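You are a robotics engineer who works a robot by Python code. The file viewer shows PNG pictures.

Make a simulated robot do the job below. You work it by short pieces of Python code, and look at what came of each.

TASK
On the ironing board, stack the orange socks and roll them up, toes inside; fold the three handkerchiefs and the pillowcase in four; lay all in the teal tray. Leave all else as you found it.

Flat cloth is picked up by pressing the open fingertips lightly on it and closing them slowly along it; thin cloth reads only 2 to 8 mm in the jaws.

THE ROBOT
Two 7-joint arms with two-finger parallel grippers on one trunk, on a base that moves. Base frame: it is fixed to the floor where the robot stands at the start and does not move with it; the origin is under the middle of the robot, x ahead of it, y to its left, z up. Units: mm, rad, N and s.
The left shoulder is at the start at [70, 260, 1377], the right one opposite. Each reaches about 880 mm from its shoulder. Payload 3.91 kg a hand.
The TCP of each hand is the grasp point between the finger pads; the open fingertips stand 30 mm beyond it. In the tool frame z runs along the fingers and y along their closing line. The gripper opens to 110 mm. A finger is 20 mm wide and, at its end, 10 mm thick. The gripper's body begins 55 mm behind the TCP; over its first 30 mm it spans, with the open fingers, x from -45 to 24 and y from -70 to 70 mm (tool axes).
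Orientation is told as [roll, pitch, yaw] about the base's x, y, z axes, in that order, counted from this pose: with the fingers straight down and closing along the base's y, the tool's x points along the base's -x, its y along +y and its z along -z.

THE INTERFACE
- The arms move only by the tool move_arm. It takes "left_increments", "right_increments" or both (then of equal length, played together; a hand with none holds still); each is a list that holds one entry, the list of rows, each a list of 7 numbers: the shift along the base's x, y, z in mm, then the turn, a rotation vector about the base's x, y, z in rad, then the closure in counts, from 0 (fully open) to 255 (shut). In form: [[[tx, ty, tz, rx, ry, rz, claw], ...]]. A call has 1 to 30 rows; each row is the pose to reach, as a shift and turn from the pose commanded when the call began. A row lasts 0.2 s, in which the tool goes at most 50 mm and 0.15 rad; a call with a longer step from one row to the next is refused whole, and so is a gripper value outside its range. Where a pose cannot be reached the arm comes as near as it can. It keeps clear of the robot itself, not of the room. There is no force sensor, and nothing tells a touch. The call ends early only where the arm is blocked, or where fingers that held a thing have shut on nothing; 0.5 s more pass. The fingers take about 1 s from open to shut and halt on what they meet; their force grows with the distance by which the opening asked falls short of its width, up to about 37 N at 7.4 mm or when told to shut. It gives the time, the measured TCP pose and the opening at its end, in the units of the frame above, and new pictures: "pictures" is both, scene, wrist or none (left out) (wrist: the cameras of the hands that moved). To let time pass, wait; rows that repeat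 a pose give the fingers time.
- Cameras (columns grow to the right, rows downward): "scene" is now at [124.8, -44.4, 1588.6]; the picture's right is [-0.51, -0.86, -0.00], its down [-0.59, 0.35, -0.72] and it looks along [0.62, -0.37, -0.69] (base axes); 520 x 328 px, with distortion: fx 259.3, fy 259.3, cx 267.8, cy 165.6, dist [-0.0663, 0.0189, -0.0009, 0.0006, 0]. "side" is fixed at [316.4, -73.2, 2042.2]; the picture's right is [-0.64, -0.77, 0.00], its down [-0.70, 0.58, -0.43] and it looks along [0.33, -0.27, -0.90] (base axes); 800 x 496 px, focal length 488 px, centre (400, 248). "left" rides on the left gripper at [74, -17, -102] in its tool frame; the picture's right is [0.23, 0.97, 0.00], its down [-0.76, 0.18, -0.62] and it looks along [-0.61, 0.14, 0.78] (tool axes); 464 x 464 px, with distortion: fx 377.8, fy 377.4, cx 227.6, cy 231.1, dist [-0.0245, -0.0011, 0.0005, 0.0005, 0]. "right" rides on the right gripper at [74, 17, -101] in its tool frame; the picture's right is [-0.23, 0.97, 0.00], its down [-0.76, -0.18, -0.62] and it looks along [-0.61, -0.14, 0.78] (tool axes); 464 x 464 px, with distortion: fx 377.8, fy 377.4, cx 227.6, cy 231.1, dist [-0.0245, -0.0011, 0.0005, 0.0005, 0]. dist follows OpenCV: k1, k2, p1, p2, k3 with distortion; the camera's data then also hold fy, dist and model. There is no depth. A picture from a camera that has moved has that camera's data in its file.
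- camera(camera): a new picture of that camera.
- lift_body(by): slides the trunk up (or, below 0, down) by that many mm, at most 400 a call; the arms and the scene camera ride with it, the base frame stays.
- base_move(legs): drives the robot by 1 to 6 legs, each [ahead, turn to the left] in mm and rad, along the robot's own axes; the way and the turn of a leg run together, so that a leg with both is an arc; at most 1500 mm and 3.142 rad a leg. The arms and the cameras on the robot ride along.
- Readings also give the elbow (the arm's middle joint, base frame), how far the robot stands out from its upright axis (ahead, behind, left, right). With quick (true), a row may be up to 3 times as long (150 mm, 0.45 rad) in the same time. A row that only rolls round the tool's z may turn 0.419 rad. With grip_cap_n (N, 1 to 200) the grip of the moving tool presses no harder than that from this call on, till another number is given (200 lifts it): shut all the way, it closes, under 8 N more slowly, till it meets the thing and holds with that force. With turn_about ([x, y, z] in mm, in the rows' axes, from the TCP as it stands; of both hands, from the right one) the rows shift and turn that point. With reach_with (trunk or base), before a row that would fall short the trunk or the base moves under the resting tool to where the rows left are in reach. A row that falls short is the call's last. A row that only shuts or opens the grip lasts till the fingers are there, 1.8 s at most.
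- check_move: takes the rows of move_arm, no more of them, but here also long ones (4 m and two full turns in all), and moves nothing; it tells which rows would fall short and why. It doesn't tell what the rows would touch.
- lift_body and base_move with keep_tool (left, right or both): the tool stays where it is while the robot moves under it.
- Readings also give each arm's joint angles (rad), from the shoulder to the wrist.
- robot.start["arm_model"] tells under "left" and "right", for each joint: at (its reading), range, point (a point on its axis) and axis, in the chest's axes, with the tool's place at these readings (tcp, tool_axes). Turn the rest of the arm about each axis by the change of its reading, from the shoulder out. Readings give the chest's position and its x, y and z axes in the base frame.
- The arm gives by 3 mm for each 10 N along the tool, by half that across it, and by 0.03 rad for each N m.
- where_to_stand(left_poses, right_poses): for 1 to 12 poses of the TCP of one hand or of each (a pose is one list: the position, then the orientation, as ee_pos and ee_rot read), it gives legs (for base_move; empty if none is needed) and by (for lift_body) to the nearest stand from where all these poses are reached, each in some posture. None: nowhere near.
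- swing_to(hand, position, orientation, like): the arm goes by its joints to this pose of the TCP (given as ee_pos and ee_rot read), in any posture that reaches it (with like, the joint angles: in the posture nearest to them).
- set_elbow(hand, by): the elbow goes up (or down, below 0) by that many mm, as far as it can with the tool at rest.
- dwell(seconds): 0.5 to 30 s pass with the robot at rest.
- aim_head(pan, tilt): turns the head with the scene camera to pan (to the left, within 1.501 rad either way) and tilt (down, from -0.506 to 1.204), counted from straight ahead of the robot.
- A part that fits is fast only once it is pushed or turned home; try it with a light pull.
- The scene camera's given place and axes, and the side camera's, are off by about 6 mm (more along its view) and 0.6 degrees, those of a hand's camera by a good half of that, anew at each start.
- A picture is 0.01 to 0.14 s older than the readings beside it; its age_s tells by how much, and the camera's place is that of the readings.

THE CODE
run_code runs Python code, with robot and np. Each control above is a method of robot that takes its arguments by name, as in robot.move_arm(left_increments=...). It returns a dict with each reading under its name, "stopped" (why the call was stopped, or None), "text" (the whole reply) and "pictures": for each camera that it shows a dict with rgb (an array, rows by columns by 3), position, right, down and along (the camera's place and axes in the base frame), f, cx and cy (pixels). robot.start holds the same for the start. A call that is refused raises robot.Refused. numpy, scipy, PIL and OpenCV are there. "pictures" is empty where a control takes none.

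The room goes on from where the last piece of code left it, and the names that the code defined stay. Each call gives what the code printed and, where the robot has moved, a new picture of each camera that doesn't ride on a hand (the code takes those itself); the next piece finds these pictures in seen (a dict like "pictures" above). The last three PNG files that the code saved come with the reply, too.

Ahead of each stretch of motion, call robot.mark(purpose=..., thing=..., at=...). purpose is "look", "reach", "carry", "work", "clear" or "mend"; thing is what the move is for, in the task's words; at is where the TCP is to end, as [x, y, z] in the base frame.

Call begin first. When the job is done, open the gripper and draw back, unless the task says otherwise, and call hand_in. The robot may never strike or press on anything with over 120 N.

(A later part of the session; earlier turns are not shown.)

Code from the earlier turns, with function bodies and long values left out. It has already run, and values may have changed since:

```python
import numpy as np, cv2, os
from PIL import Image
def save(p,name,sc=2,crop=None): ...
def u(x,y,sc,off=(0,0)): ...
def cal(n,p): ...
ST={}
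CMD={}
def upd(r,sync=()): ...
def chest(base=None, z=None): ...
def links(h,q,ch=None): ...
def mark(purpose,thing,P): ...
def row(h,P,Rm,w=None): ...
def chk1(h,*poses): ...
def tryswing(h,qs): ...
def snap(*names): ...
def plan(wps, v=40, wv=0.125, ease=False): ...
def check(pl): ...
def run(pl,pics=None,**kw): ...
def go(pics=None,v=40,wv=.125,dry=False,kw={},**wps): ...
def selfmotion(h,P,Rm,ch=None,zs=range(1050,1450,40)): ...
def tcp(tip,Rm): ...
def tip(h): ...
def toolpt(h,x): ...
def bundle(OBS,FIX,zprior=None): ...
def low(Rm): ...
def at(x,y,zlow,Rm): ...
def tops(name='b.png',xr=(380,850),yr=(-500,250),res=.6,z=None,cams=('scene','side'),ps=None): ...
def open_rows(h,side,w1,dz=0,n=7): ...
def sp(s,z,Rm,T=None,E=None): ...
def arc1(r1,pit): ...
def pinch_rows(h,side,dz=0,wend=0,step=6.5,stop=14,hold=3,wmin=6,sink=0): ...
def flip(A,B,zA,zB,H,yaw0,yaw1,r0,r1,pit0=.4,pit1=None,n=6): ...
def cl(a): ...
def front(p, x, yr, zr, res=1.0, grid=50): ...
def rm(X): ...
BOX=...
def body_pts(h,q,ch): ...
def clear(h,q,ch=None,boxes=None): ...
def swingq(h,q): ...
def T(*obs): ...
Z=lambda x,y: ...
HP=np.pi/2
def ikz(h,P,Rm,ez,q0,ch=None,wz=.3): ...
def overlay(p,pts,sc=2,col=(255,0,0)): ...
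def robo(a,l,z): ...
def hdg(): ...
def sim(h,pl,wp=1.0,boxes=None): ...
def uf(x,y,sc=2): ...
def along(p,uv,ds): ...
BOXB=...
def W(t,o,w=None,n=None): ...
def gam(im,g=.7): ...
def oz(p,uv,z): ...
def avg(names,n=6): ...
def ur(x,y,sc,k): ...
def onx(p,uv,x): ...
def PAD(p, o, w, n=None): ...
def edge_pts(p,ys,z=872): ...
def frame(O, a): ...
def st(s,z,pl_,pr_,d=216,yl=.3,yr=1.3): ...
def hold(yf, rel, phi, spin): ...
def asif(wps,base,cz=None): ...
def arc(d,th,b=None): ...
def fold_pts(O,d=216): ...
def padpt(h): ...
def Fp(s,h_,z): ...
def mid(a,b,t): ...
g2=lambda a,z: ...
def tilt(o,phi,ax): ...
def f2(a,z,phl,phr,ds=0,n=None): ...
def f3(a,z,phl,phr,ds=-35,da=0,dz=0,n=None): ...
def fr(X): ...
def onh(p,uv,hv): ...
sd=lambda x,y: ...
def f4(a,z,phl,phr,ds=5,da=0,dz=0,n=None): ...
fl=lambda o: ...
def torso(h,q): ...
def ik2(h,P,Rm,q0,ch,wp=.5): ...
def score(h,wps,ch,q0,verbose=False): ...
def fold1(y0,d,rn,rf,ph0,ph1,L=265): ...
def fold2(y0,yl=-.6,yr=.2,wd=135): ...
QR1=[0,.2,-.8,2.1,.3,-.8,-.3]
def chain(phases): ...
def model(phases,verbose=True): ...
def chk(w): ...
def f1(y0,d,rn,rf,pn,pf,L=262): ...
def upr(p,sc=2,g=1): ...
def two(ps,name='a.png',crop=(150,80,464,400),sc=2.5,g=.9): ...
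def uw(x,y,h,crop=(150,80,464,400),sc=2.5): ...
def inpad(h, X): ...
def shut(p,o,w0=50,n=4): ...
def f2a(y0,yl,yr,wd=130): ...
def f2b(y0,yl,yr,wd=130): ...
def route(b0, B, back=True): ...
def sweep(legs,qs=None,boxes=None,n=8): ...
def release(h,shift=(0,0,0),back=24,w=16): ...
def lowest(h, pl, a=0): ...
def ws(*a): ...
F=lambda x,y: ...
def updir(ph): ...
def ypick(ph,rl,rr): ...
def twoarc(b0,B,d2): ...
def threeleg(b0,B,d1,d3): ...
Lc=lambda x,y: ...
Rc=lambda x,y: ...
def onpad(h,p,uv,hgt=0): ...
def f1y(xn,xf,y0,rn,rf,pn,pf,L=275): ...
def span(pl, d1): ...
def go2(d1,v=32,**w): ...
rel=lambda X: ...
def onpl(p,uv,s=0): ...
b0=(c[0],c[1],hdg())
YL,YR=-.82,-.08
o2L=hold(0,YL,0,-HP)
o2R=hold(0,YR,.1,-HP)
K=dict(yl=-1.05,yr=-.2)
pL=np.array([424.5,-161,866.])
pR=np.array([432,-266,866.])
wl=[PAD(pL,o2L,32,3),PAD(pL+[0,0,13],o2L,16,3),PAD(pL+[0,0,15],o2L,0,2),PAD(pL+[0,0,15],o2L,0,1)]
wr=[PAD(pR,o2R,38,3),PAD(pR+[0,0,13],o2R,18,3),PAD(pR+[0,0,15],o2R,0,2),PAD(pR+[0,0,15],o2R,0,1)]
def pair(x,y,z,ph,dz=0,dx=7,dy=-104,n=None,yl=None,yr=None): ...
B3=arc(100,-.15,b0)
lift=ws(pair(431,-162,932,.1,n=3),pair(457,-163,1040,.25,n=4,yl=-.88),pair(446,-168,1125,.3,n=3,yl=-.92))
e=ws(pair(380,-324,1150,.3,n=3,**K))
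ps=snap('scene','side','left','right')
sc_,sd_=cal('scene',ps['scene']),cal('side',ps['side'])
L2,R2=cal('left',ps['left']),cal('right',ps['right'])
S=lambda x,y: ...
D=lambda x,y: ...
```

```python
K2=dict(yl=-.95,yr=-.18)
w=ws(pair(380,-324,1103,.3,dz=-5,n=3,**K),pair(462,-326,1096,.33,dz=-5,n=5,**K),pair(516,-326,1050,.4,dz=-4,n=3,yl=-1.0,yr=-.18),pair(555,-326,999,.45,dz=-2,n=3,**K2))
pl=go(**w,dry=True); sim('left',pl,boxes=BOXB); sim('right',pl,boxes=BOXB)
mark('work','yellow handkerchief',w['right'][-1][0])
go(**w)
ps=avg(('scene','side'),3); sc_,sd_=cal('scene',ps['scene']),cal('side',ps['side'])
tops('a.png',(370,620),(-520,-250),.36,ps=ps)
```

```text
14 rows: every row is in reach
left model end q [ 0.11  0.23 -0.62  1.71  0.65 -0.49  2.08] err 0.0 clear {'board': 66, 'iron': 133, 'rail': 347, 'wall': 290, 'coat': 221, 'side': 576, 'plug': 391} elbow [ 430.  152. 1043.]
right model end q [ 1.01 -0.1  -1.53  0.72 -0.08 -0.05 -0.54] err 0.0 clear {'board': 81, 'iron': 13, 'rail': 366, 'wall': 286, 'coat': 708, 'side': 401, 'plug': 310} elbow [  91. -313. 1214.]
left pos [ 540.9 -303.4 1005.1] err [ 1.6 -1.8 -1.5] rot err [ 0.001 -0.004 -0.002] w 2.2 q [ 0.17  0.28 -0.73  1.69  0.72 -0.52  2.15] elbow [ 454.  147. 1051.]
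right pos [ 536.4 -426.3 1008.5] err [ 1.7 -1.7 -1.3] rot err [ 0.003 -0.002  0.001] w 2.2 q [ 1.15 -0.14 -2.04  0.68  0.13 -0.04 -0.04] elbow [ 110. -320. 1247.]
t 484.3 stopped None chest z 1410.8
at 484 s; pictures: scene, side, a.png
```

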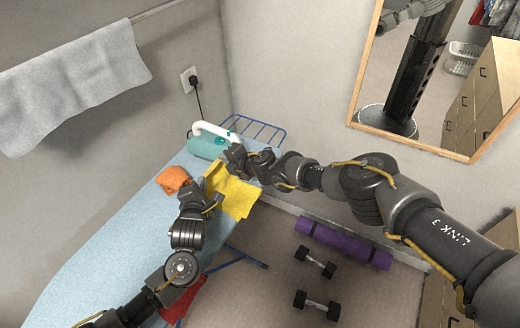

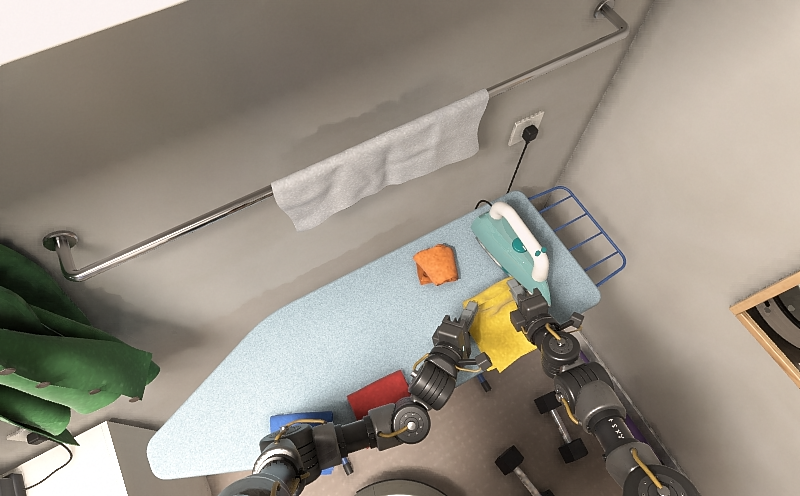

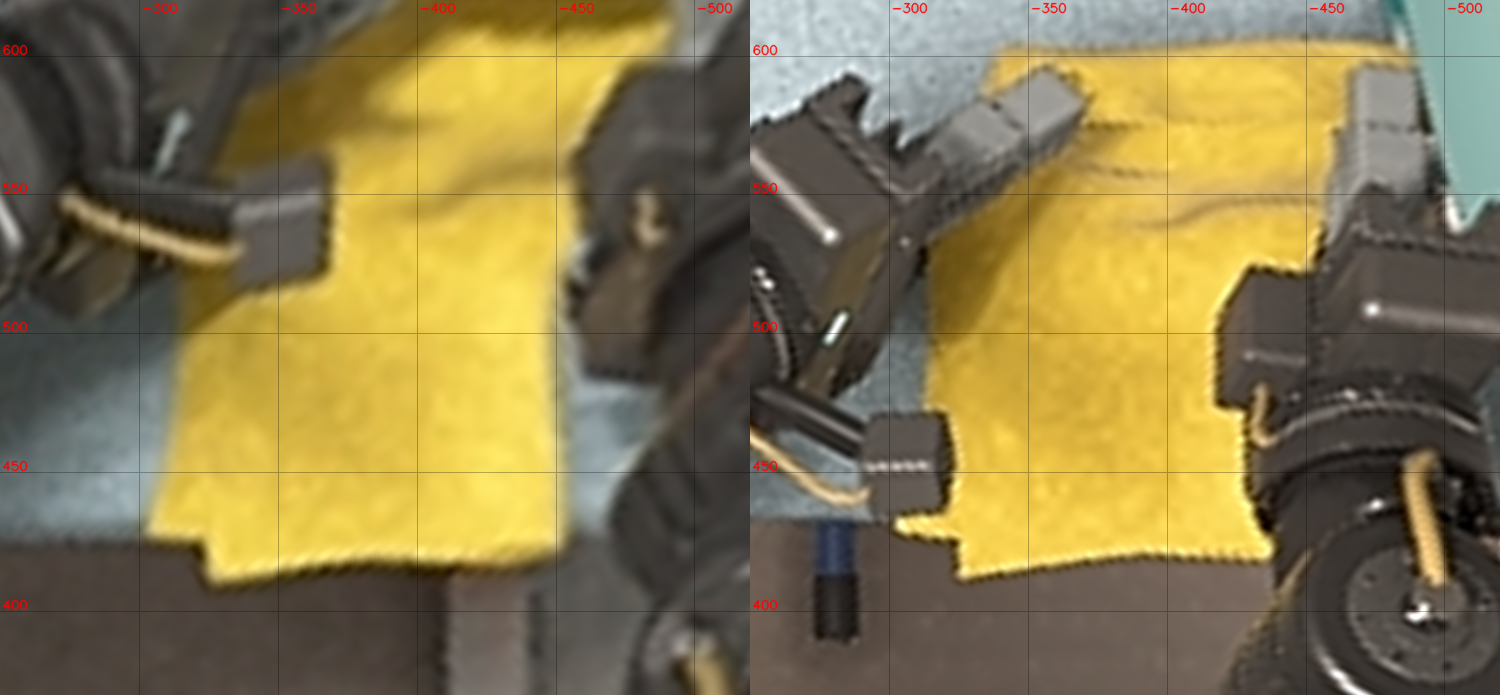

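```python
w=ws(pair(542,-328,991,.42,n=1,dz=-1,**K2),pair(499,-330,960,.33,n=2,**K2),pair(452,-331,916,.24,n=3,**K2),pair(429,-331,893,.15,n=3,dx=9,yl=-.92,yr=-.15))
pl=go(**w,dry=True); sim('left',pl,boxes=BOXB); sim('right',pl,boxes=BOXB)
mark('work','yellow handkerchief',w['right'][-1][0])
go(**w)
ps=avg(('scene','side','left','right'),3); sc_,sd_=cal('scene',ps['scene']),cal('side',ps['side'])
tops('a.png',(370,620),(-520,-250),.36,ps=ps); two(ps,'b.png',(150,110,464,400))
```

```text
9 rows: every row is in reach
left model end q [ 0.1  -0.1  -0.8   1.06  0.96  0.12  1.99] err 0.0 clear {'board': -10, 'iron': 128, 'rail': 347, 'wall': 304, 'coat': 219, 'side': 570, 'plug': 398} elbow [ 313.   99. 1041.]
right model end q [ 0.69 -0.02 -1.43  0.44  0.3   0.56 -0.66] err 0.0 clear {'board': -10, 'iron': 17, 'rail': 388, 'wall': 299, 'coat': 714, 'side': 392, 'plug': 320} elbow [  31. -264. 1124.]
left pos [ 413.1 -309.2  895.9] err [ 2.  -2.1  0.2] rot err [-0.001 -0.003  0.   ] w 2.2 q [ 0.14 -0.08 -0.88  1.03  1.02  0.07  2.05] elbow [ 323.   92. 1042.]
right pos [ 410.  -431.5  897.4] err [ 1.4 -1.  -0. ] rot err [ 0.006 -0.004  0.005] w 2.2 q [ 0.71 -0.1  -1.53  0.24  0.42  0.63 -0.49] elbow [  58. -247. 1128.]
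t 486.6 stopped None chest z 1410.4
at 487 s; pictures: scene, side, a.png, b.png
```

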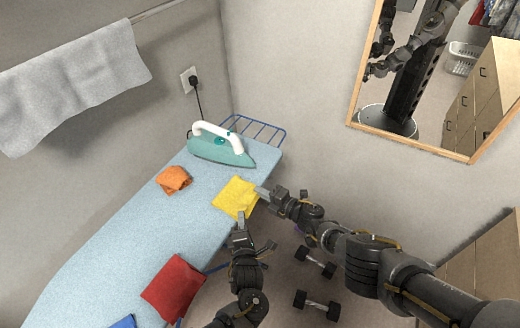

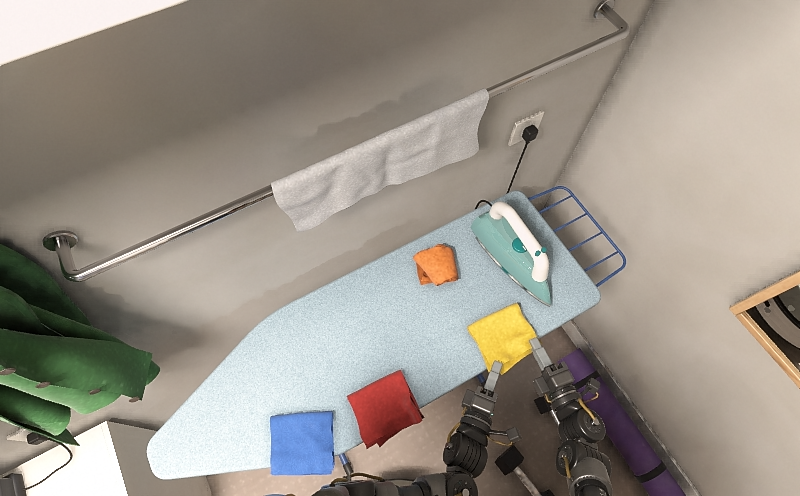

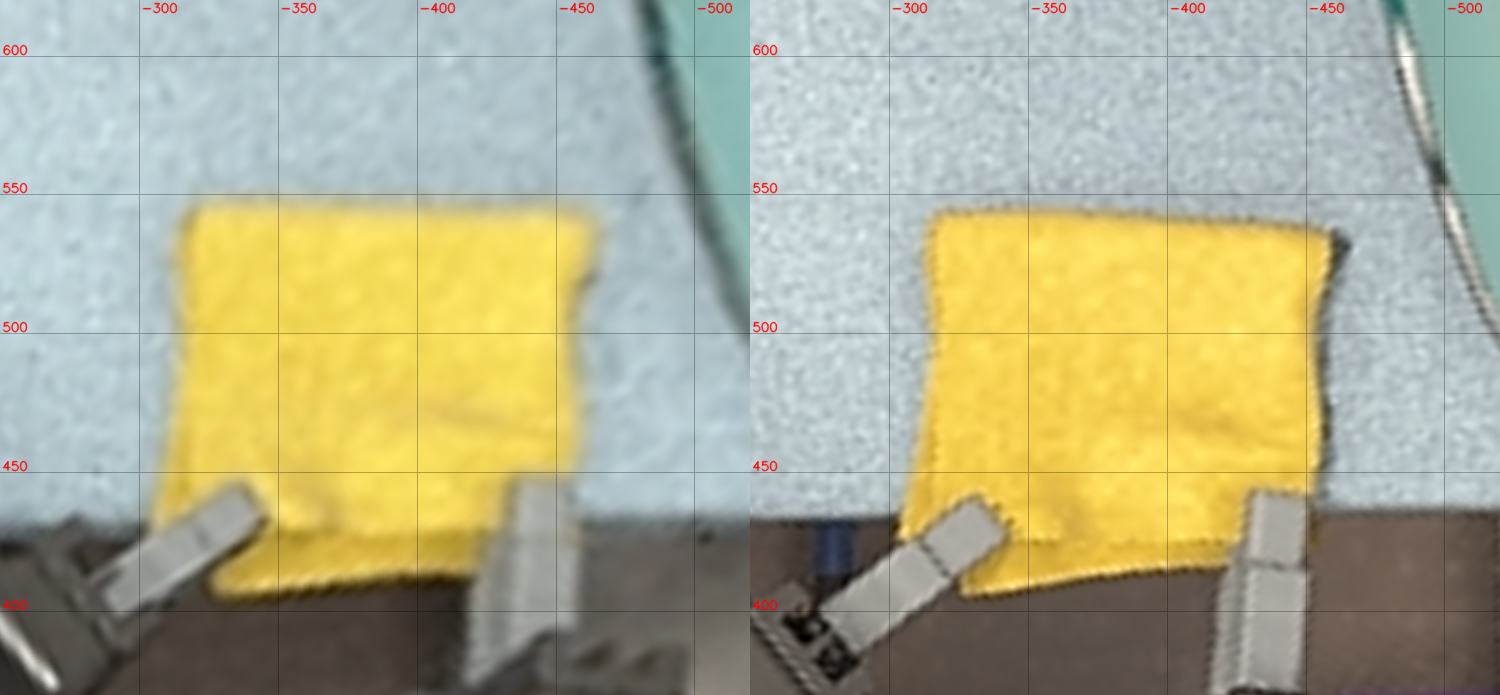

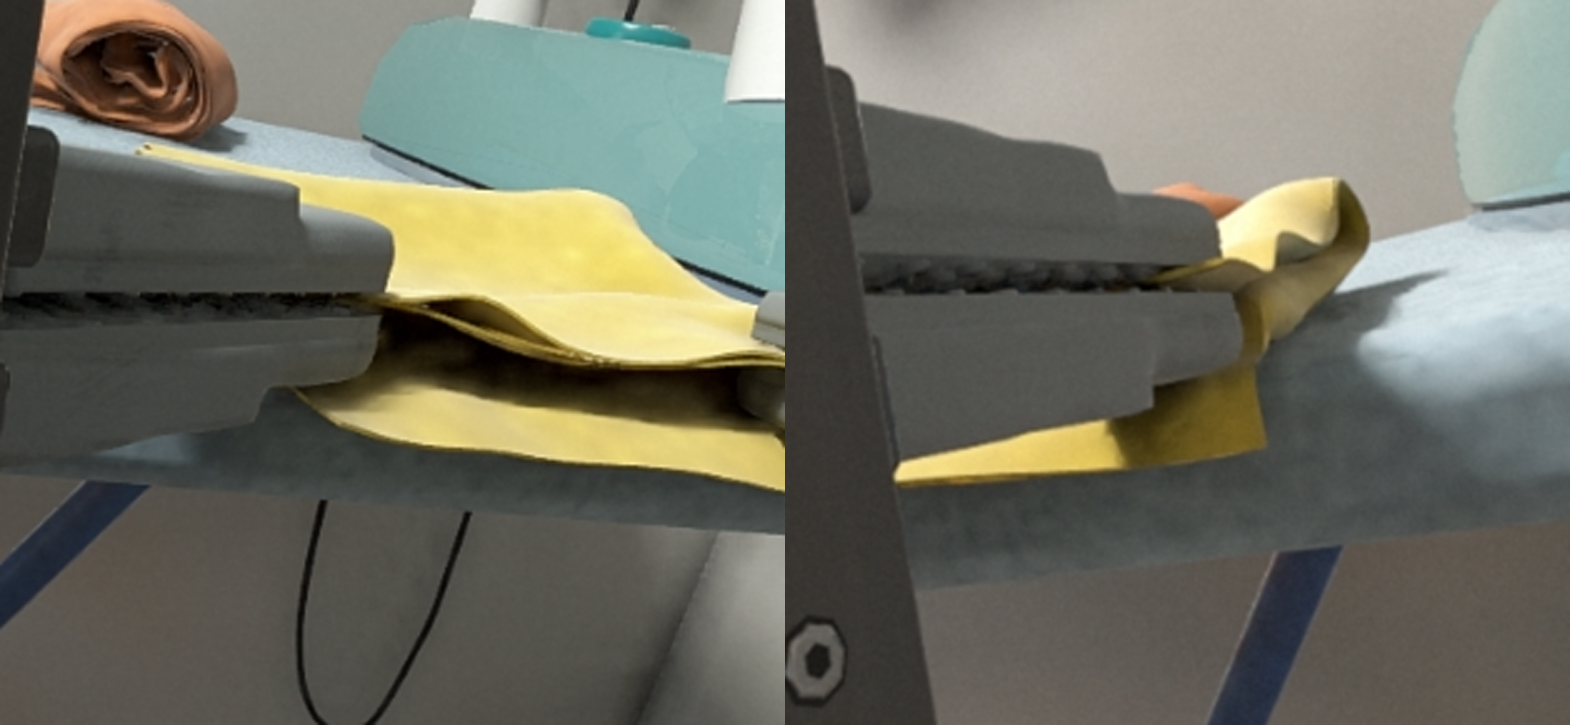

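```python
oL_,oR_=CMD['left'][1],CMD['right'][1]; pL,pR=padpt('left')+[-6,1,0],padpt('right')+[-5,0,1]
wl=[PAD(pL,oL_,0,1),PAD(pL,oL_,16,2),PAD(pL+[-16,8,0],oL_,18,2),PAD(pL+[-38,16,2],oL_,20,1)]
wr=[PAD(pR,oR_,0,1),PAD(pR,oR_,16,2),PAD(pR+[-20,2,0],oR_,18,2),PAD(pR+[-44,4,2],oR_,20,1)]
mark('clear','yellow handkerchief',wr[-1][0])
go(left=wl,right=wr)
ps=avg(('scene','side','left','right'),3); sc_,sd_=cal('scene',ps['scene']),cal('side',ps['side'])
tops('a.png',(370,620),(-520,-250),.36,ps=ps); two(ps,'b.png',(150,110,464,400))
```

```text
left pos [ 369.4 -292.   905.4] err [ 1.  -1.9 -1.2] rot err [ 0.002 -0.001 -0.002] w 20.4 q [ 0.08 -0.11 -0.95  1.1   1.1   0.06  1.98] elbow [ 302.  107. 1040.]
right pos [ 361.7 -428.2  908.1] err [ 0.8 -1.7 -1.2] rot err [0.002 0.003 0.   ] w 20.4 q [ 0.73  0.2  -1.7   0.8   0.5   0.34 -0.48] elbow [ -42. -305. 1127.]
t 489.1 stopped None chest z 1410.9
at 489 s; pictures: scene, side, a.png, b.png
```

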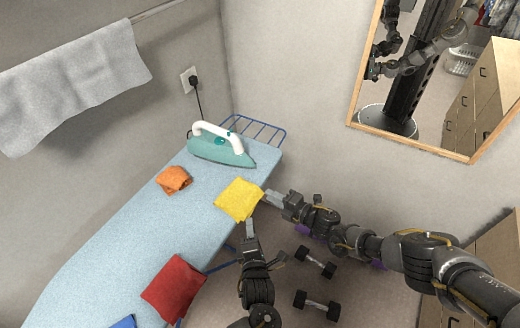

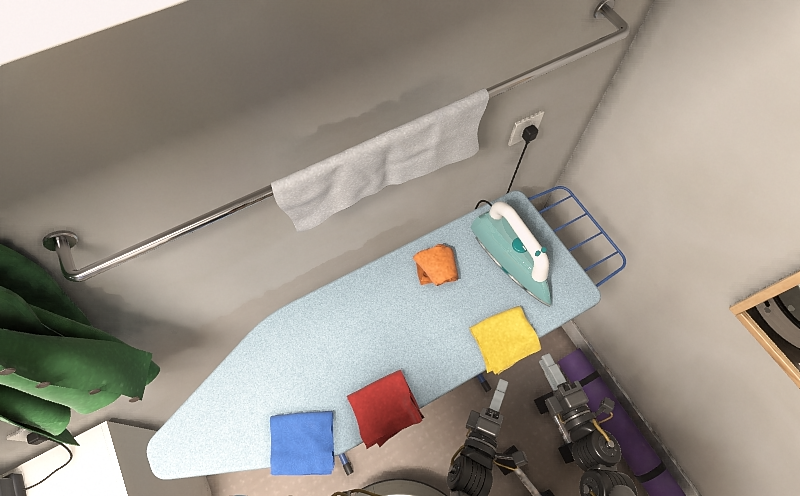

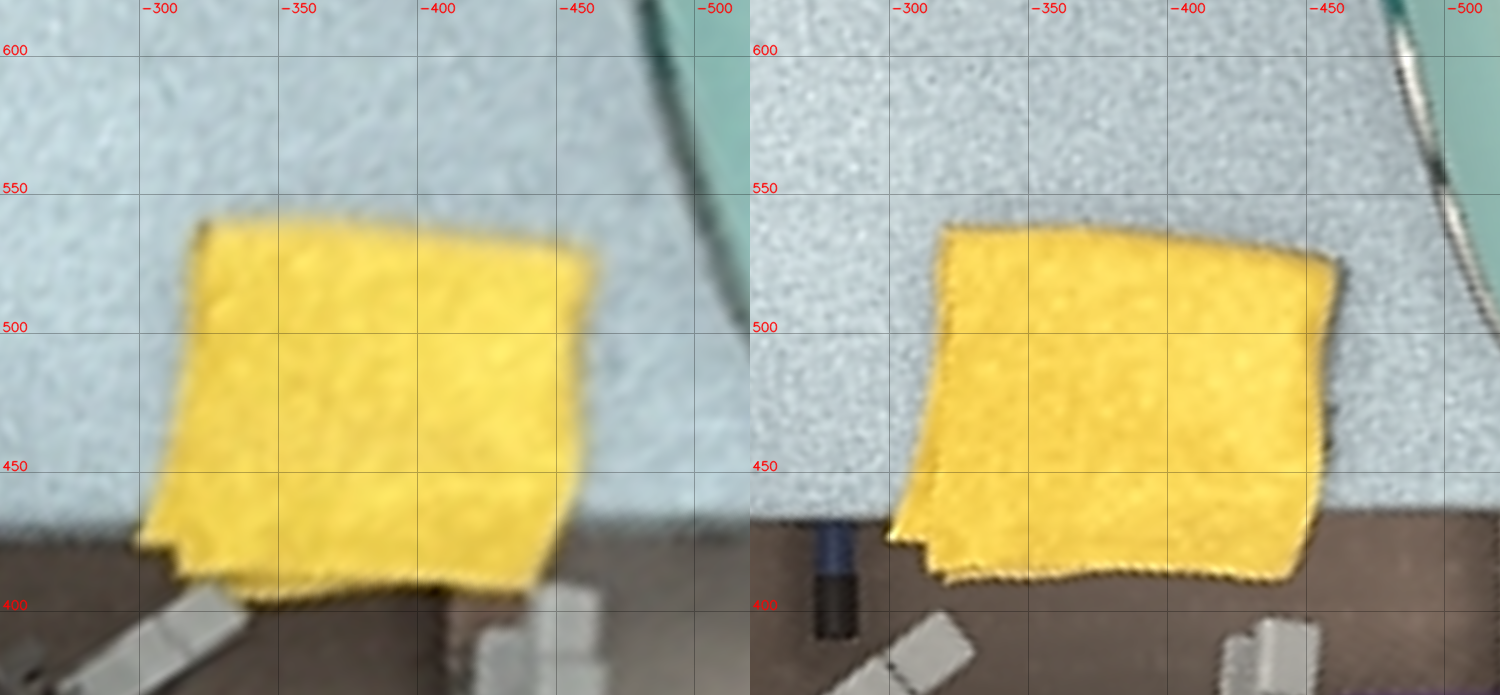

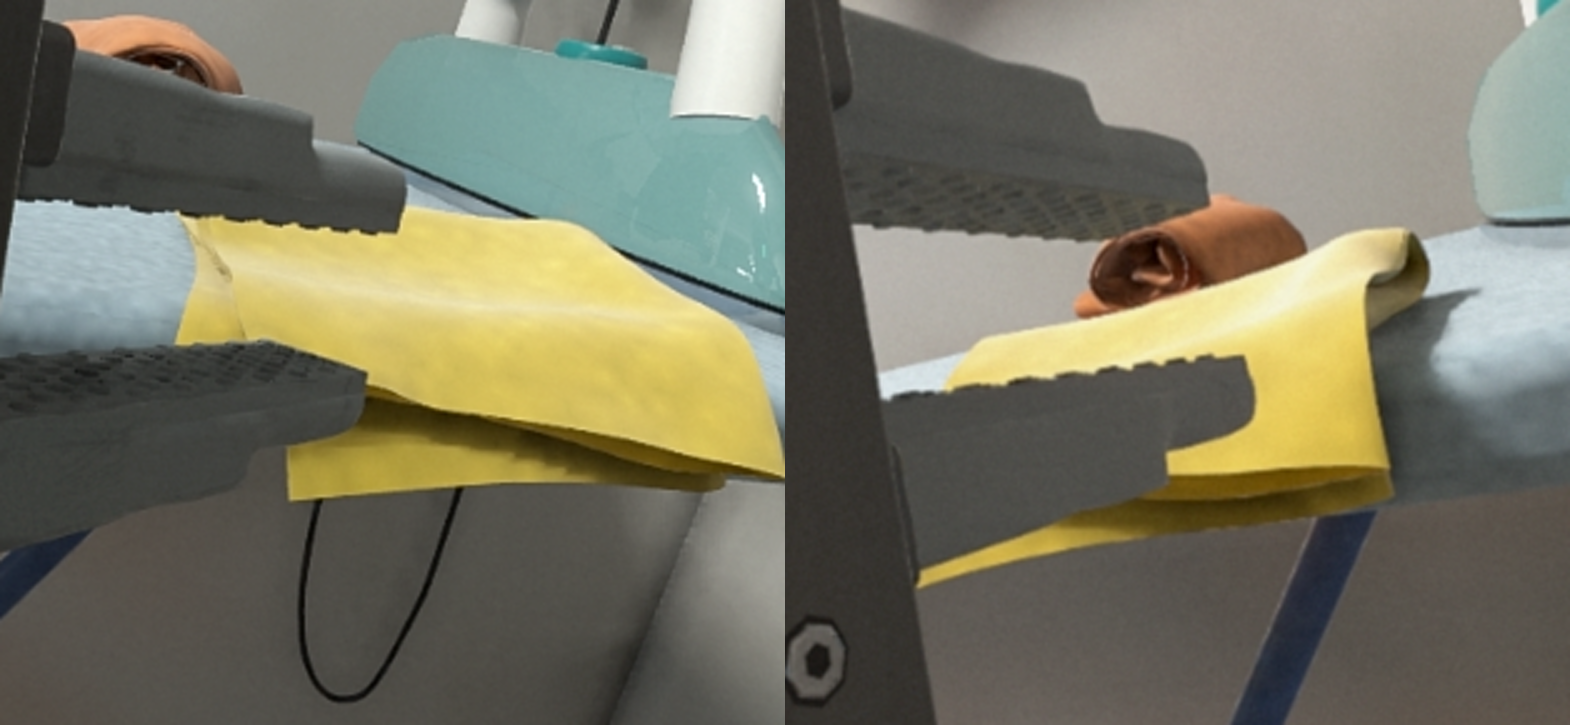

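```python
YEL0=sd_
def wpick(ph,rl,rr):
    up,nrm=updir(ph); oL=hold(0,rl,ph,-HP); oR=hold(0,rr,ph,-HP)
    gL=np.array([770,-53,1245])+18*up; gR=np.array([782,-431,1223])+18*up
    return {'left':[PAD(gL-80*oL[:,2],oL,56),PAD(gL,oL,50),PAD(gL,oL,0)],'right':[PAD(gR-80*oR[:,2],oR,56),PAD(gR,oR,50),PAD(gR,oR,0)]}
QS2={'left':[.6,-.1,-.8,1.1,.7,.4,1.9],'right':[.9,.6,-1.2,1.2,.6,.3,-.8]}
for B in ((125,25,-.3),(125,10,-.15),(120,-20,-.1),(130,-50,0)):
    ch=chest(B,1400)
    print(B,[(rl,score('left',wpick(-.6,rl,0)['left'],ch,QS2['left'])) for rl in (0,.15,.3,.45)],[(rr,score('right',wpick(-.6,0,rr)['right'],ch,QS2['right'])) for rr in (.4,.55,.7,.85)])
def f1w(xn,d,y0,rn,rf,pn,pf,L=272,sk=.04):
    out={'left':[],'right':[]}
    for (s,z),a,b,p,q in zip(((-12,880+L),(68,807+L),(168,1000),(77,957),(15,894)),np.linspace(*rn,5),np.linspace(*rf,5),np.linspace(*pn,5),np.linspace(*pf,5)):
        k=0 if s>20 or z>1000 else 12
        out['right'].append(W((xn-k,y0-s,z),hold(-HP+sk,a,p,-HP))); out['left'].append(W((xn+d-k,y0-s+sk*d,z),hold(-HP+sk,b,q,-HP)))
    return out
for B,cz in (((20,200,-.92),1380),((50,185,-.92),1400),((50,185,-.8),1400),((70,200,-.92),1400)):
    ch=chest(B,cz); print(B,cz)
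    for rf in ((.8,.45),(.6,.4)):
        w=f1w(440,386,-140,(1.05,.82),rf,(.8,.55),(.65,.68)); print('  ',rf,score('left',w['left'],ch,[.8,.8,-.9,1.7,-.3,-.8,2.7]),end='')
    print('  R',score('right',w['right'],ch,QR1))
```

```text
(125, 25, -0.3) [(0, 0.31), (0.15, 0.19), (0.3, -0.02), (0.45, -3.69)] [(0.4, 0.34), (0.55, 0.23), (0.7, 0.04), (0.85, -1.55)]
(125, 10, -0.15) [(0, 0.25), (0.15, 0.11), (0.3, -1.04), (0.45, -5.3)] [(0.4, 0.53), (0.55, 0.44), (0.7, 0.31), (0.85, 0.14)]
(120, -20, -0.1) [(0, 0.28), (0.15, 0.14), (0.3, -0.0), (0.45, -4.24)] [(0.4, 0.61), (0.55, 0.53), (0.7, 0.4), (0.85, 0.23)]
(130, -50, 0) [(0, 0.27), (0.15, 0.14), (0.3, -0.03), (0.45, -3.88)] [(0.4, 0.54), (0.55, 0.58), (0.7, 0.51), (0.85, 0.35)]
(20, 200, -0.92) 1380
   (0.8, 0.45) 0.13   (0.6, 0.4) 0.07  R 0.25
(50, 185, -0.92) 1400
   (0.8, 0.45) 0.3   (0.6, 0.4) 0.28  R 0.17
(50, 185, -0.8) 1400
   (0.8, 0.45) -0.0   (0.6, 0.4) -0.12  R 0.05
(70, 200, -0.92) 1400
   (0.8, 0.45) 0.31   (0.6, 0.4) 0.3  R 0.16
at 489 s; pictures: none, as the robot has not moved
```

```python
c,_=chest(); b0=(c[0],c[1],hdg()); cz=ST['chest position'][2]
B1=(120,5,-.17); B2=(50,180,-.93)
w=wpick(-.6,.1,.68)
ret={'left':[W((640,-40,1180),hold(0,-.05,-.2,-HP),40)],'right':[W((620,-440,1170),hold(0,.45,-.2,-HP),40)]}
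pull={'left':[W((715,-50,1235),hold(0,.05,-.45,-HP)),W((620,-25,1205),hold(-.1,-.05,.15,-HP))],'right':[W((705,-431,1225),hold(0,.68,-.45,-HP)),W((585,-408,1205),hold(-.1,.75,.15,-HP))]}
f=f1w(440,386,-140,(1.05,.82),(.75,.45),(.8,.55),(.62,.68))
m={'left':[W((700,-190,1190),hold(-1.45,.45,.45,-HP))],'right':[W((320,-245,1190),hold(-1.45,1.0,.6,-HP))]}
ph=[(B1,cz,{h:ret[h]+w[h]+pull[h] for h in w}),(B2,cz,{h:m[h]+f[h] for h in w})]; model(ph); print(chk(chain(ph)))
for ez in (1300,1250,1200):
    P,o,*_=f['left'][0]; q,e=ikz('left',P,o,ez,[.8,.8,-.9,1.7,-.3,-.8,2.7],chest(B2,cz)); el=links('left',q,chest(B2,cz))[1]; print(q.round(2),round(e,1),el.round(),round(np.hypot(el[0]-679,el[1]-372)))
```

```text
left
  base [120.     5.    -0.17]
     [ 640.  -40. 1180.] [ 0.18 -0.05 -1.15  1.91  1.27 -0.07  1.17] m -0.07 elb [ 304.  190. 1043.] board 146 rail 202
     [ 703.  -61. 1233.] [ 0.34 -0.2  -0.96  1.43  1.2   0.37  1.47] m 0.2 elb [ 353.  126. 1073.] board 148 rail 132
     [ 771.  -53. 1276.] [ 0.48 -0.21 -0.84  1.38  1.09  0.28  1.48] m 0.19 elb [ 399.  120. 1095.] board 158 rail 63
     [ 784.  -53. 1256.] [ 0.48 -0.22 -0.8   1.27  1.08  0.33  1.55] m 0.18 elb [ 401.  114. 1099.] board 161 wall 58
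     [ 715.  -50. 1235.] [ 0.31 -0.16 -0.93  1.62  1.11  0.15  1.33] m 0.25 elb [ 348.  146. 1064.] board 142 rail 120
     [ 620.  -25. 1205.] [ 0.16 -0.2  -1.06  2.3   1.46 -0.5   0.61] m -0.15 elb [ 288.  138. 1052.] board 164 rail 190
  base [ 50.   180.    -0.93]
     [ 700. -190. 1190.] [ 0.43  0.02  0.25  1.95 -0.58 -1.18  1.73] m 0.2 elb [ 425.  141. 1080.] board 141 rail 109
     [ 826. -113. 1152.] [ 0.4   0.31  0.15  1.77 -0.21 -1.07  1.5 ] m 0.35 elb [ 496.  217. 1092.] board 152 wall 32
     [ 826. -193. 1079.] [ 0.49  0.27 -0.03  1.44 -0.07 -0.85  1.45] m 0.5 elb [ 499.  179. 1104.] board 164 wall 32
     [ 826. -293. 1000.] [ 0.74  0.16 -0.18  0.79 -0.01 -0.49  1.44] m 0.31 elb [ 510.   92. 1156.] board 88 wall 32
     [ 826. -202.  957.] [ 0.52  0.29 -0.07  1.04 -0.23 -0.51  1.53] m 0.48 elb [ 511.  178. 1112.] board 47 wall 31
     [ 814. -140.  894.] [ 0.4   0.36 -0.01  1.01 -0.35 -0.38  1.55] m 0.46 elb [ 505.  225. 1096.] board -5 wall 43
right
  base [120.     5.    -0.17]
     [ 620. -440. 1170.] [ 0.49  1.19 -1.23  1.76  0.7   0.33 -0.51] m 0.6 elb [ 174. -613. 1268.] board 194 iron 49
     [ 730. -481. 1221.] [ 0.73  0.76 -0.93  0.91  0.55  1.12 -0.46] m 0.31 elb [ 309. -537. 1206.] board 177 iron 28
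     [ 783. -431. 1254.] [ 0.86  0.69 -1.04  0.93  0.49  0.98 -0.52] m 0.41 elb [ 348. -522. 1222.] board 208 iron 59
     [ 796. -431. 1234.] [ 0.87  0.61 -1.    0.77  0.46  1.09 -0.54] m 0.29 elb [ 368. -499. 1214.] board 193 iron 44
     [ 705. -431. 1225.] [ 0.68  0.95 -1.05  1.36  0.46  0.77 -0.53] m 0.56 elb [ 257. -578. 1232.] board 207 iron 59
     [ 585. -408. 1205.] [ 0.58  1.41 -1.11  2.    0.2   0.28 -0.28] m 0.51 elb [ 141. -637. 1346.] board 262 iron 113
  base [ 50.   180.    -0.93]
     [ 320. -245. 1190.] [ 0.5   0.48 -1.03  2.39  0.24 -1.15 -0.52] m 0.12 elb [-132. -266. 1113.] board 298 iron 312
     [ 440. -128. 1152.] [ 0.6  -0.02 -1.49  2.04  1.21 -1.14 -1.06] m 0.25 elb [  42. -182. 1101.] board 241 iron 341
     [ 440. -208. 1079.] [ 0.66  0.21 -1.47  1.87  0.68 -0.99 -0.47] m 0.41 elb [ -16. -247. 1115.] board 167 iron 244
     [ 440. -308. 1000.] [ 0.69  0.29 -1.44  1.56  0.45 -0.72 -0.21] m 0.59 elb [ -38. -271. 1127.] board 87 iron 138
     [ 440. -217.  957.] [ 0.51  0.1  -1.52  1.47  0.83 -0.71 -0.58] m 0.51 elb [ -12. -186. 1080.] board 43 iron 228
     [ 428. -155.  894.] [ 0.31 -0.06 -1.5   1.21  0.98 -0.51 -0.72] m 0.27 elb [  -4.  -94. 1054.] board -3 iron 293
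left hand would fall short: row 6, 7 (row 6: the arm would meet the robot's body; short by 21.0 mm and 0.122 rad; another posture of the arm reaches the last pose; with reach_with the robot looks for a place from which the rows are in reach)
[ 0.98  1.04 -1.21  1.77 -0.23 -0.95  2.76] 0.0 [ 662.  317. 1300.] 58
[ 0.73  0.96 -0.82  1.77 -0.25 -0.97  2.56] 0.0 [ 642.  320. 1250.] 64
[ 0.55  0.84 -0.51  1.77 -0.27 -0.99  2.33] 0.0 [ 614.  313. 1200.] 88
at 489 s; pictures: scene, side
```

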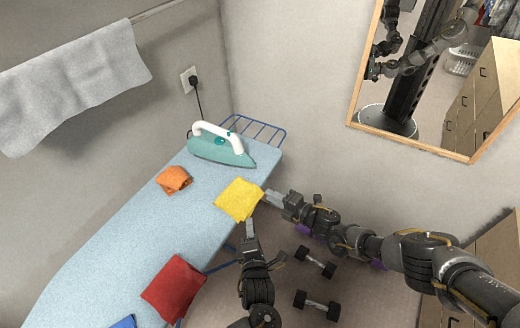

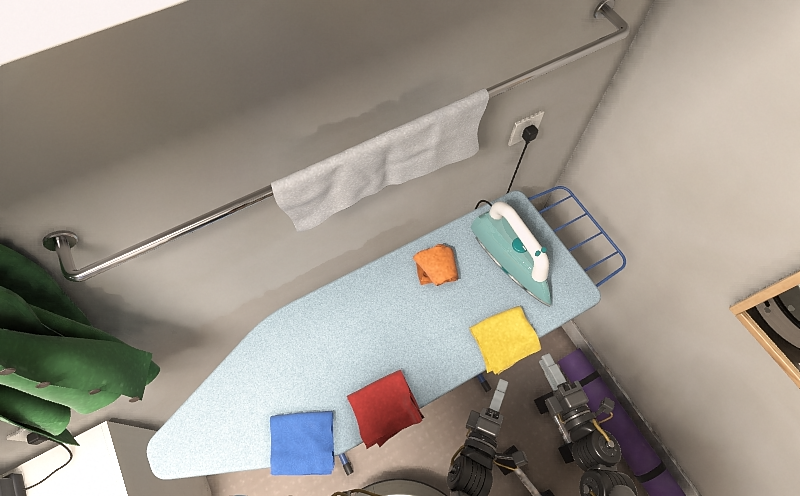

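```python
PH=-.58; up,nrm=updir(PH); oL=hold(0,.08,PH,-HP); oR=hold(0,.66,PH,-HP)
gL=np.array([770,-53,1245])+18*up; gR=np.array([782,-431,1223])+18*up
pre={'left':[PAD(gL-90*oL[:,2]-6*nrm,oL,58)],'right':[PAD(gR-90*oR[:,2]-4*nrm,oR,58)]}
wl=[(CMD['left'][0]+[-3,5,90],CMD['left'][1],26)]+asif(pre['left'],B1); wr=[(CMD['right'][0]+[-20,-15,90],CMD['right'][1],26)]+asif(pre['right'],B1)
print(wl[-1][0],wr[-1][0])
pl=go(left=wl,right=wr,dry=True)
qs={h:sim(h,pl,boxes={**BOX,**BOXB})[-1] for h in ('left','right')}
legs=twoarc(b0,B1,45); print(legs); sweep(legs,qs)
pull={'left':[W((715,-48,1235),hold(0,0,-.45,-HP)),W((640,-15,1205),hold(-.12,-.25,.1,-HP))],'right':[W((705,-430,1225),hold(0,.66,-.45,-HP)),W((595,-398,1205),hold(-.12,.75,.1,-HP))]}
w=wpick(PH,.08,.66)
ph=[(B1,cz,{h:w[h]+pull[h] for h in w}),(B2,cz,{h:m[h]+f[h] for h in w})]; print(chk(chain(ph)))
```

```text
[ 362.7821 -358.9462 1208.5505] [  33.8599 -655.8683 1201.8238]
16 rows: every row is in reach
left model end q [ 0.26 -0.22 -0.88  1.48  1.07  0.41  1.4 ] err 0.0 clear {'shelf': 688, 'tray': 709, 'dehum': 881, 'board': 48, 'iron': 174, 'rail': 373, 'wall': 468, 'coat': 278, 'side': 510, 'plug': 491} elbow [ 299.   29. 1064.]
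right model end q [ 0.71  0.78 -0.96  0.93  0.61  1.09 -0.41] err 0.0 clear {'shelf': 210, 'tray': 229, 'dehum': 661, 'board': 50, 'iron': 94, 'rail': 508, 'wall': 470, 'coat': 783, 'side': 167, 'plug': 471} elbow [-242. -361. 1205.]
[[83.99061960824159, -0.5445741128722523], [45.0, 1.4525741128722522]]
end [120.     5.    -0.17] {'shelf': (56, 'right'), 'tray': (81, 'right'), 'dehum': (549, 'right'), 'board': (143, 'left'), 'iron': (20, 'right'), 'rail': (135, 'right'), 'wall': (118, 'right'), 'coat': (284, 'left'), 'side': (50, 'right'), 'plug': (122, 'right')}
every row is in reach
at 489 s; pictures: scene, side
```

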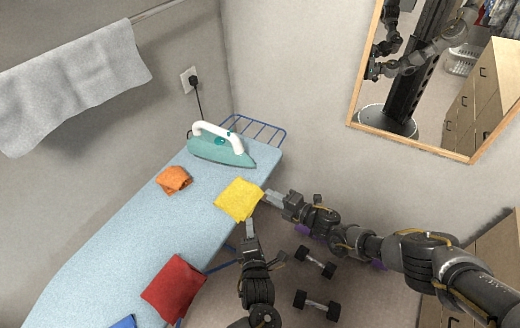

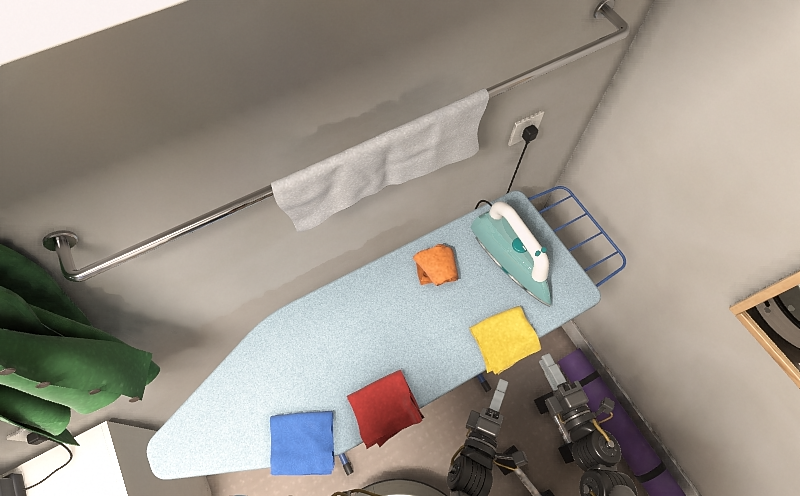

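```python
pre['right']=[W((700,-472,1232),hold(0,.6,-.4,-HP),58)]
wl=[(CMD['left'][0]+[-3,5,90],CMD['left'][1],26)]+asif(pre['left'],B1); wr=[(CMD['right'][0]+[-20,-15,90],CMD['right'][1],26)]+asif(pre['right'],B1)
legs=threeleg(b0,B1,30,12); print(legs)
mark('reach','pillowcase',gR-30*oR[:,2])
go(left=wl,right=wr); sweep(legs)
```

```text
[[30.0, -0.19655164275049045], [81.44512365756792, 0.0], [12.0, 1.1045516427504904]]
left pos [ 364.9 -361.3 1206.5] err [ 2.1 -2.4 -2.1] rot err [ 0.002  0.004 -0.001] w 58.1 q [ 0.44 -0.14 -1.17  1.38  1.41  0.21  1.56] elbow [ 348.   -6. 1080.]
right pos [  31.5 -628.  1220.8] err [ 1.8 -2.9 -1.6] rot err [-0.001 -0.001  0.001] w 57.7 q [ 0.9   1.01 -1.5   1.28  0.87  0.63 -0.22] elbow [-304. -367. 1272.]
t 493.6 stopped None chest z 1410.7
end [120.     5.    -0.17] {'shelf': (86, 'right'), 'tray': (102, 'right'), 'dehum': (631, 'right'), 'board': (140, 'left'), 'iron': (56, 'right'), 'rail': (127, 'right'), 'wall': (143, 'left'), 'coat': (258, 'left'), 'side': (79, 'right'), 'plug': (163, 'right')}
at 494 s; pictures: scene, side
```

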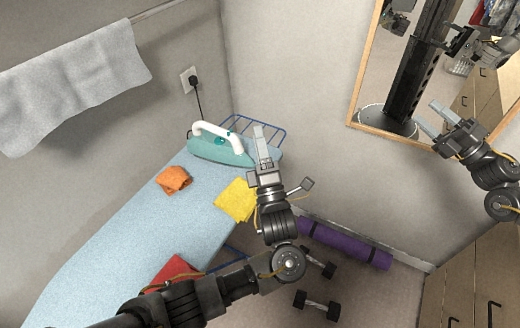

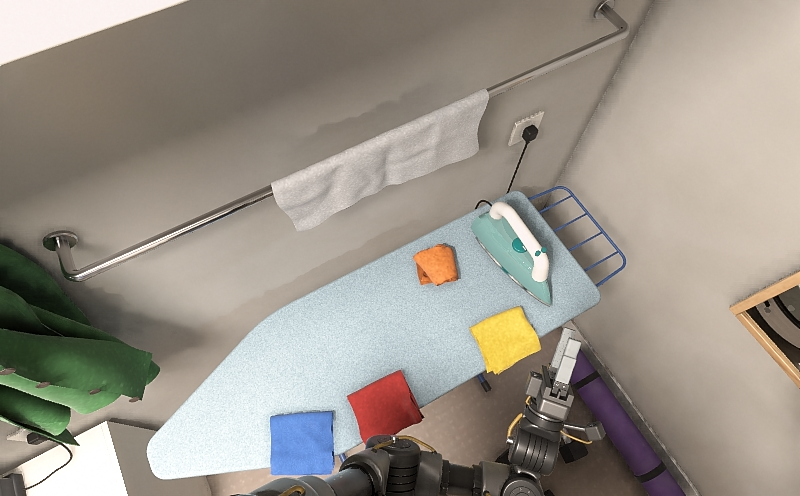

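```python
upd(robot.base_move(legs=legs),('left','right')); print(chest()[0],hdg(),tip('left'),tip('right'),ST['stopped'])
ps=avg(('scene','side','left','right'),3); sc_,sd_,L_,R_=[cal(n,ps[n]) for n in ('scene','side','left','right')]
Image.fromarray(upr(ps['left'])).save('a.png'); Image.fromarray(upr(ps['right'])).save('b.png'); save(sd_,'c.png',5,(255,75,515,245))
```

```text
[ 117.1009    7.7182 1410.7   ] -0.16499999999999998 [ 701.5736  -56.0796 1223.3295] [ 708.4235 -467.6745 1230.4819] None
at 498 s; pictures: scene, side, a.png, b.png, c.png
```

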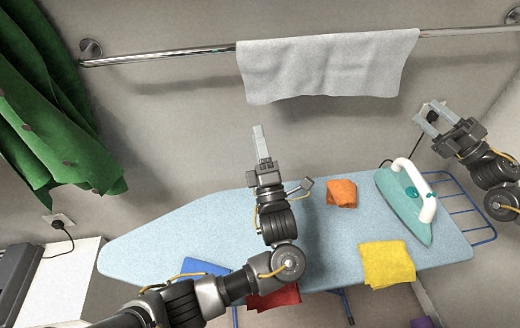

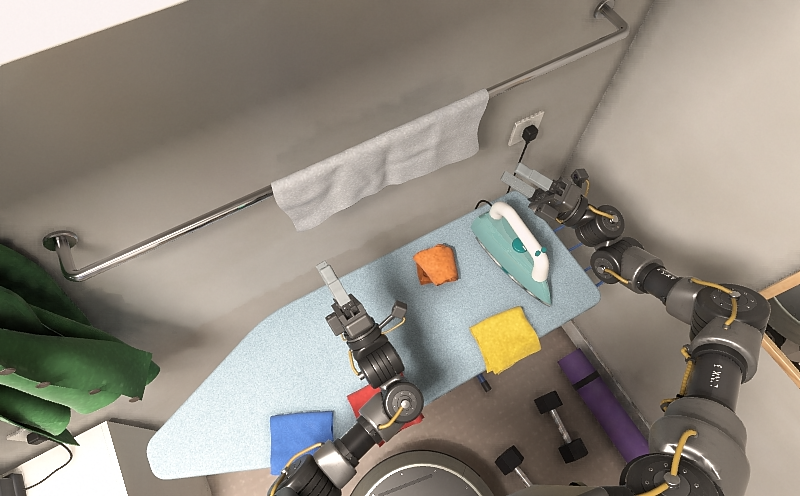

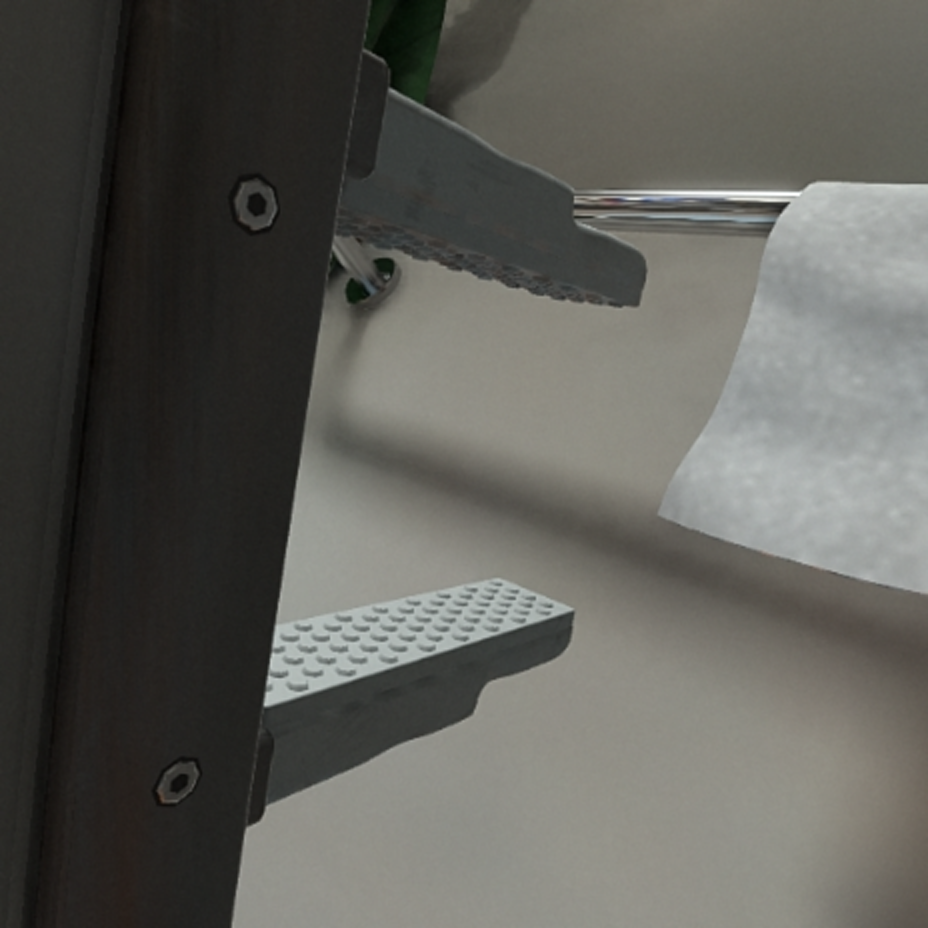

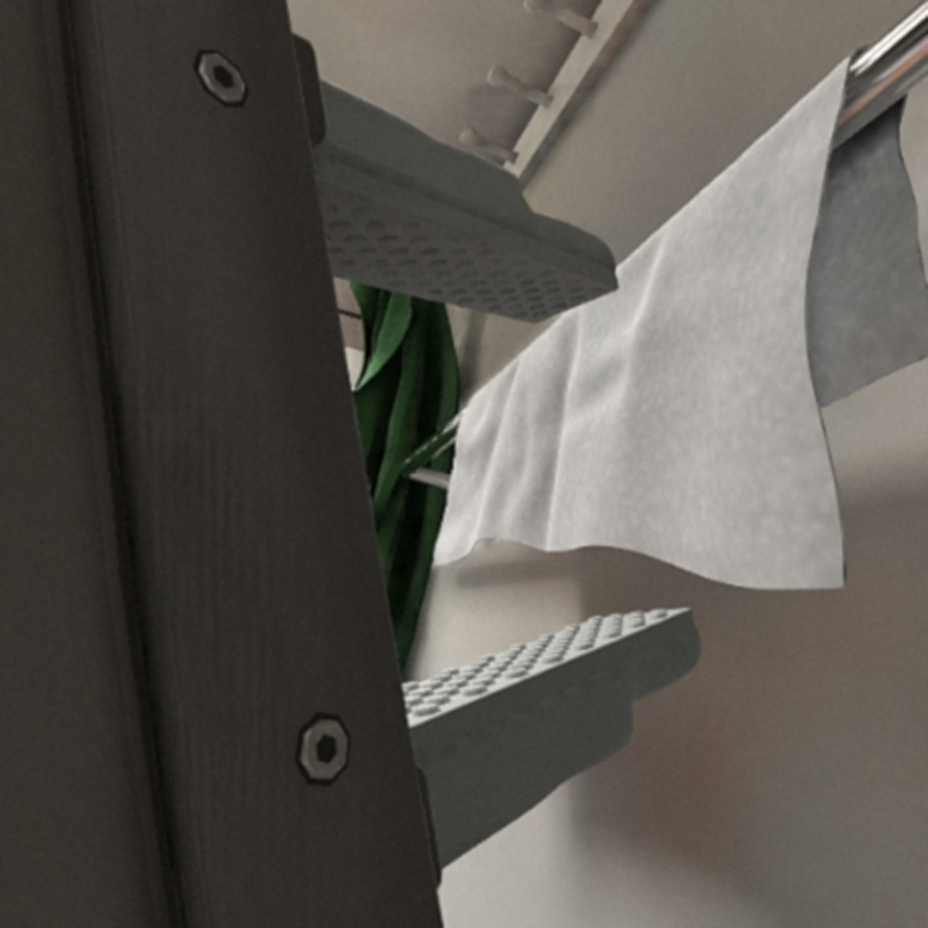

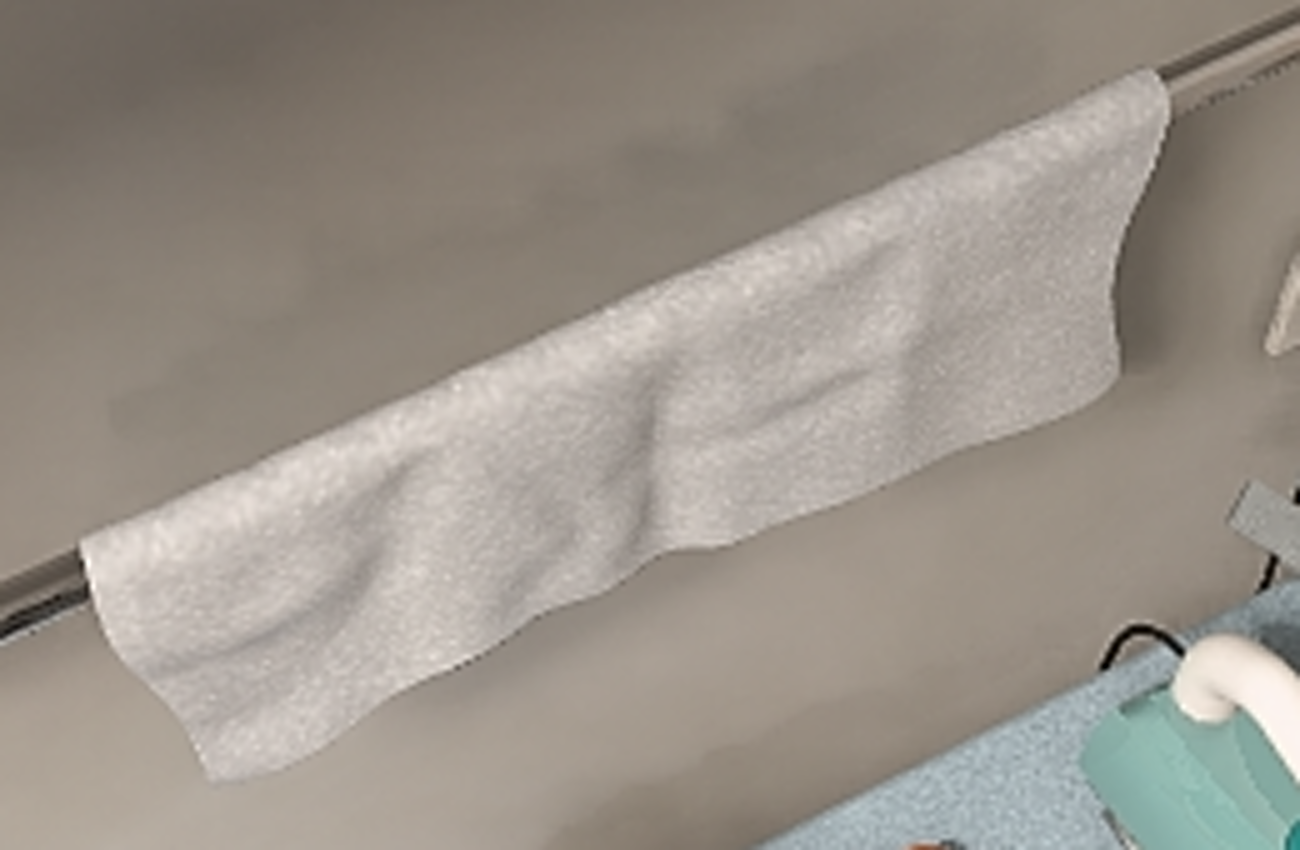

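```python
D=lambda x,y:(sd_,u(x,y,5,(255,75))); Lc=lambda x,y:(L_,ur(x,y,2,-1)); Rc=lambda x,y:(R_,ur(x,y,2,-1))
print('left',T(Lc(657,515),D(210,781)),T(Lc(657,515),Rc(433,565)))
print('right',T(Rc(844,587),D(1119,375)))
def curve(obs,poly,cam,sc,off):
    # meets the ray of obs with a curve seen in another camera
    pts=np.array(poly,float); t=np.linspace(0,len(pts)-1,80); xs=np.interp(t,range(len(pts)),pts[:,0]); ys=np.interp(t,range(len(pts)),pts[:,1])
    r=[T(obs,(cam,u(x,y,sc,off))) for x,y in zip(xs,ys)]; return min(r,key=lambda a:a[1][0])
for xy in ((720,538),(780,558),(850,577)): print('L hem',curve(Lc(*xy),[(210,781),(250,777),(300,763),(350,728),(400,690)],sd_,5,(255,75)))
for xy in ((800,589),(750,586),(700,573)): print('R hem',curve(Rc(*xy),[(1119,375),(1100,398),(1060,417),(1000,438),(940,462)],sd_,5,(255,75)))
```

```text
left (array([ 774.6,  -40.1, 1247.5]), [0.5, 0.5]) (array([ 772.2,  -40.9, 1246.5]), [0.1, 0.1])
right (array([ 784.4, -442.7, 1222.8]), [1.2, 1.2])
L hem (array([ 769.6,  -61.8, 1244.6]), [0.1, 0.1])
L hem (array([ 769. ,  -78. , 1244.2]), [0.1, 0.1])
L hem (array([ 771.4,  -93.7, 1245.9]), [0.2, 0.2])
R hem (array([ 780.1, -431.3, 1221.2]), [0.1, 0.1])
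R hem (array([ 779.3, -412.1, 1222.3]), [0.0, 0.0])
R hem (array([ 779. , -387. , 1226.9]), [0.0, 0.0])
at 498 s; pictures: none, as the robot has not moved
```

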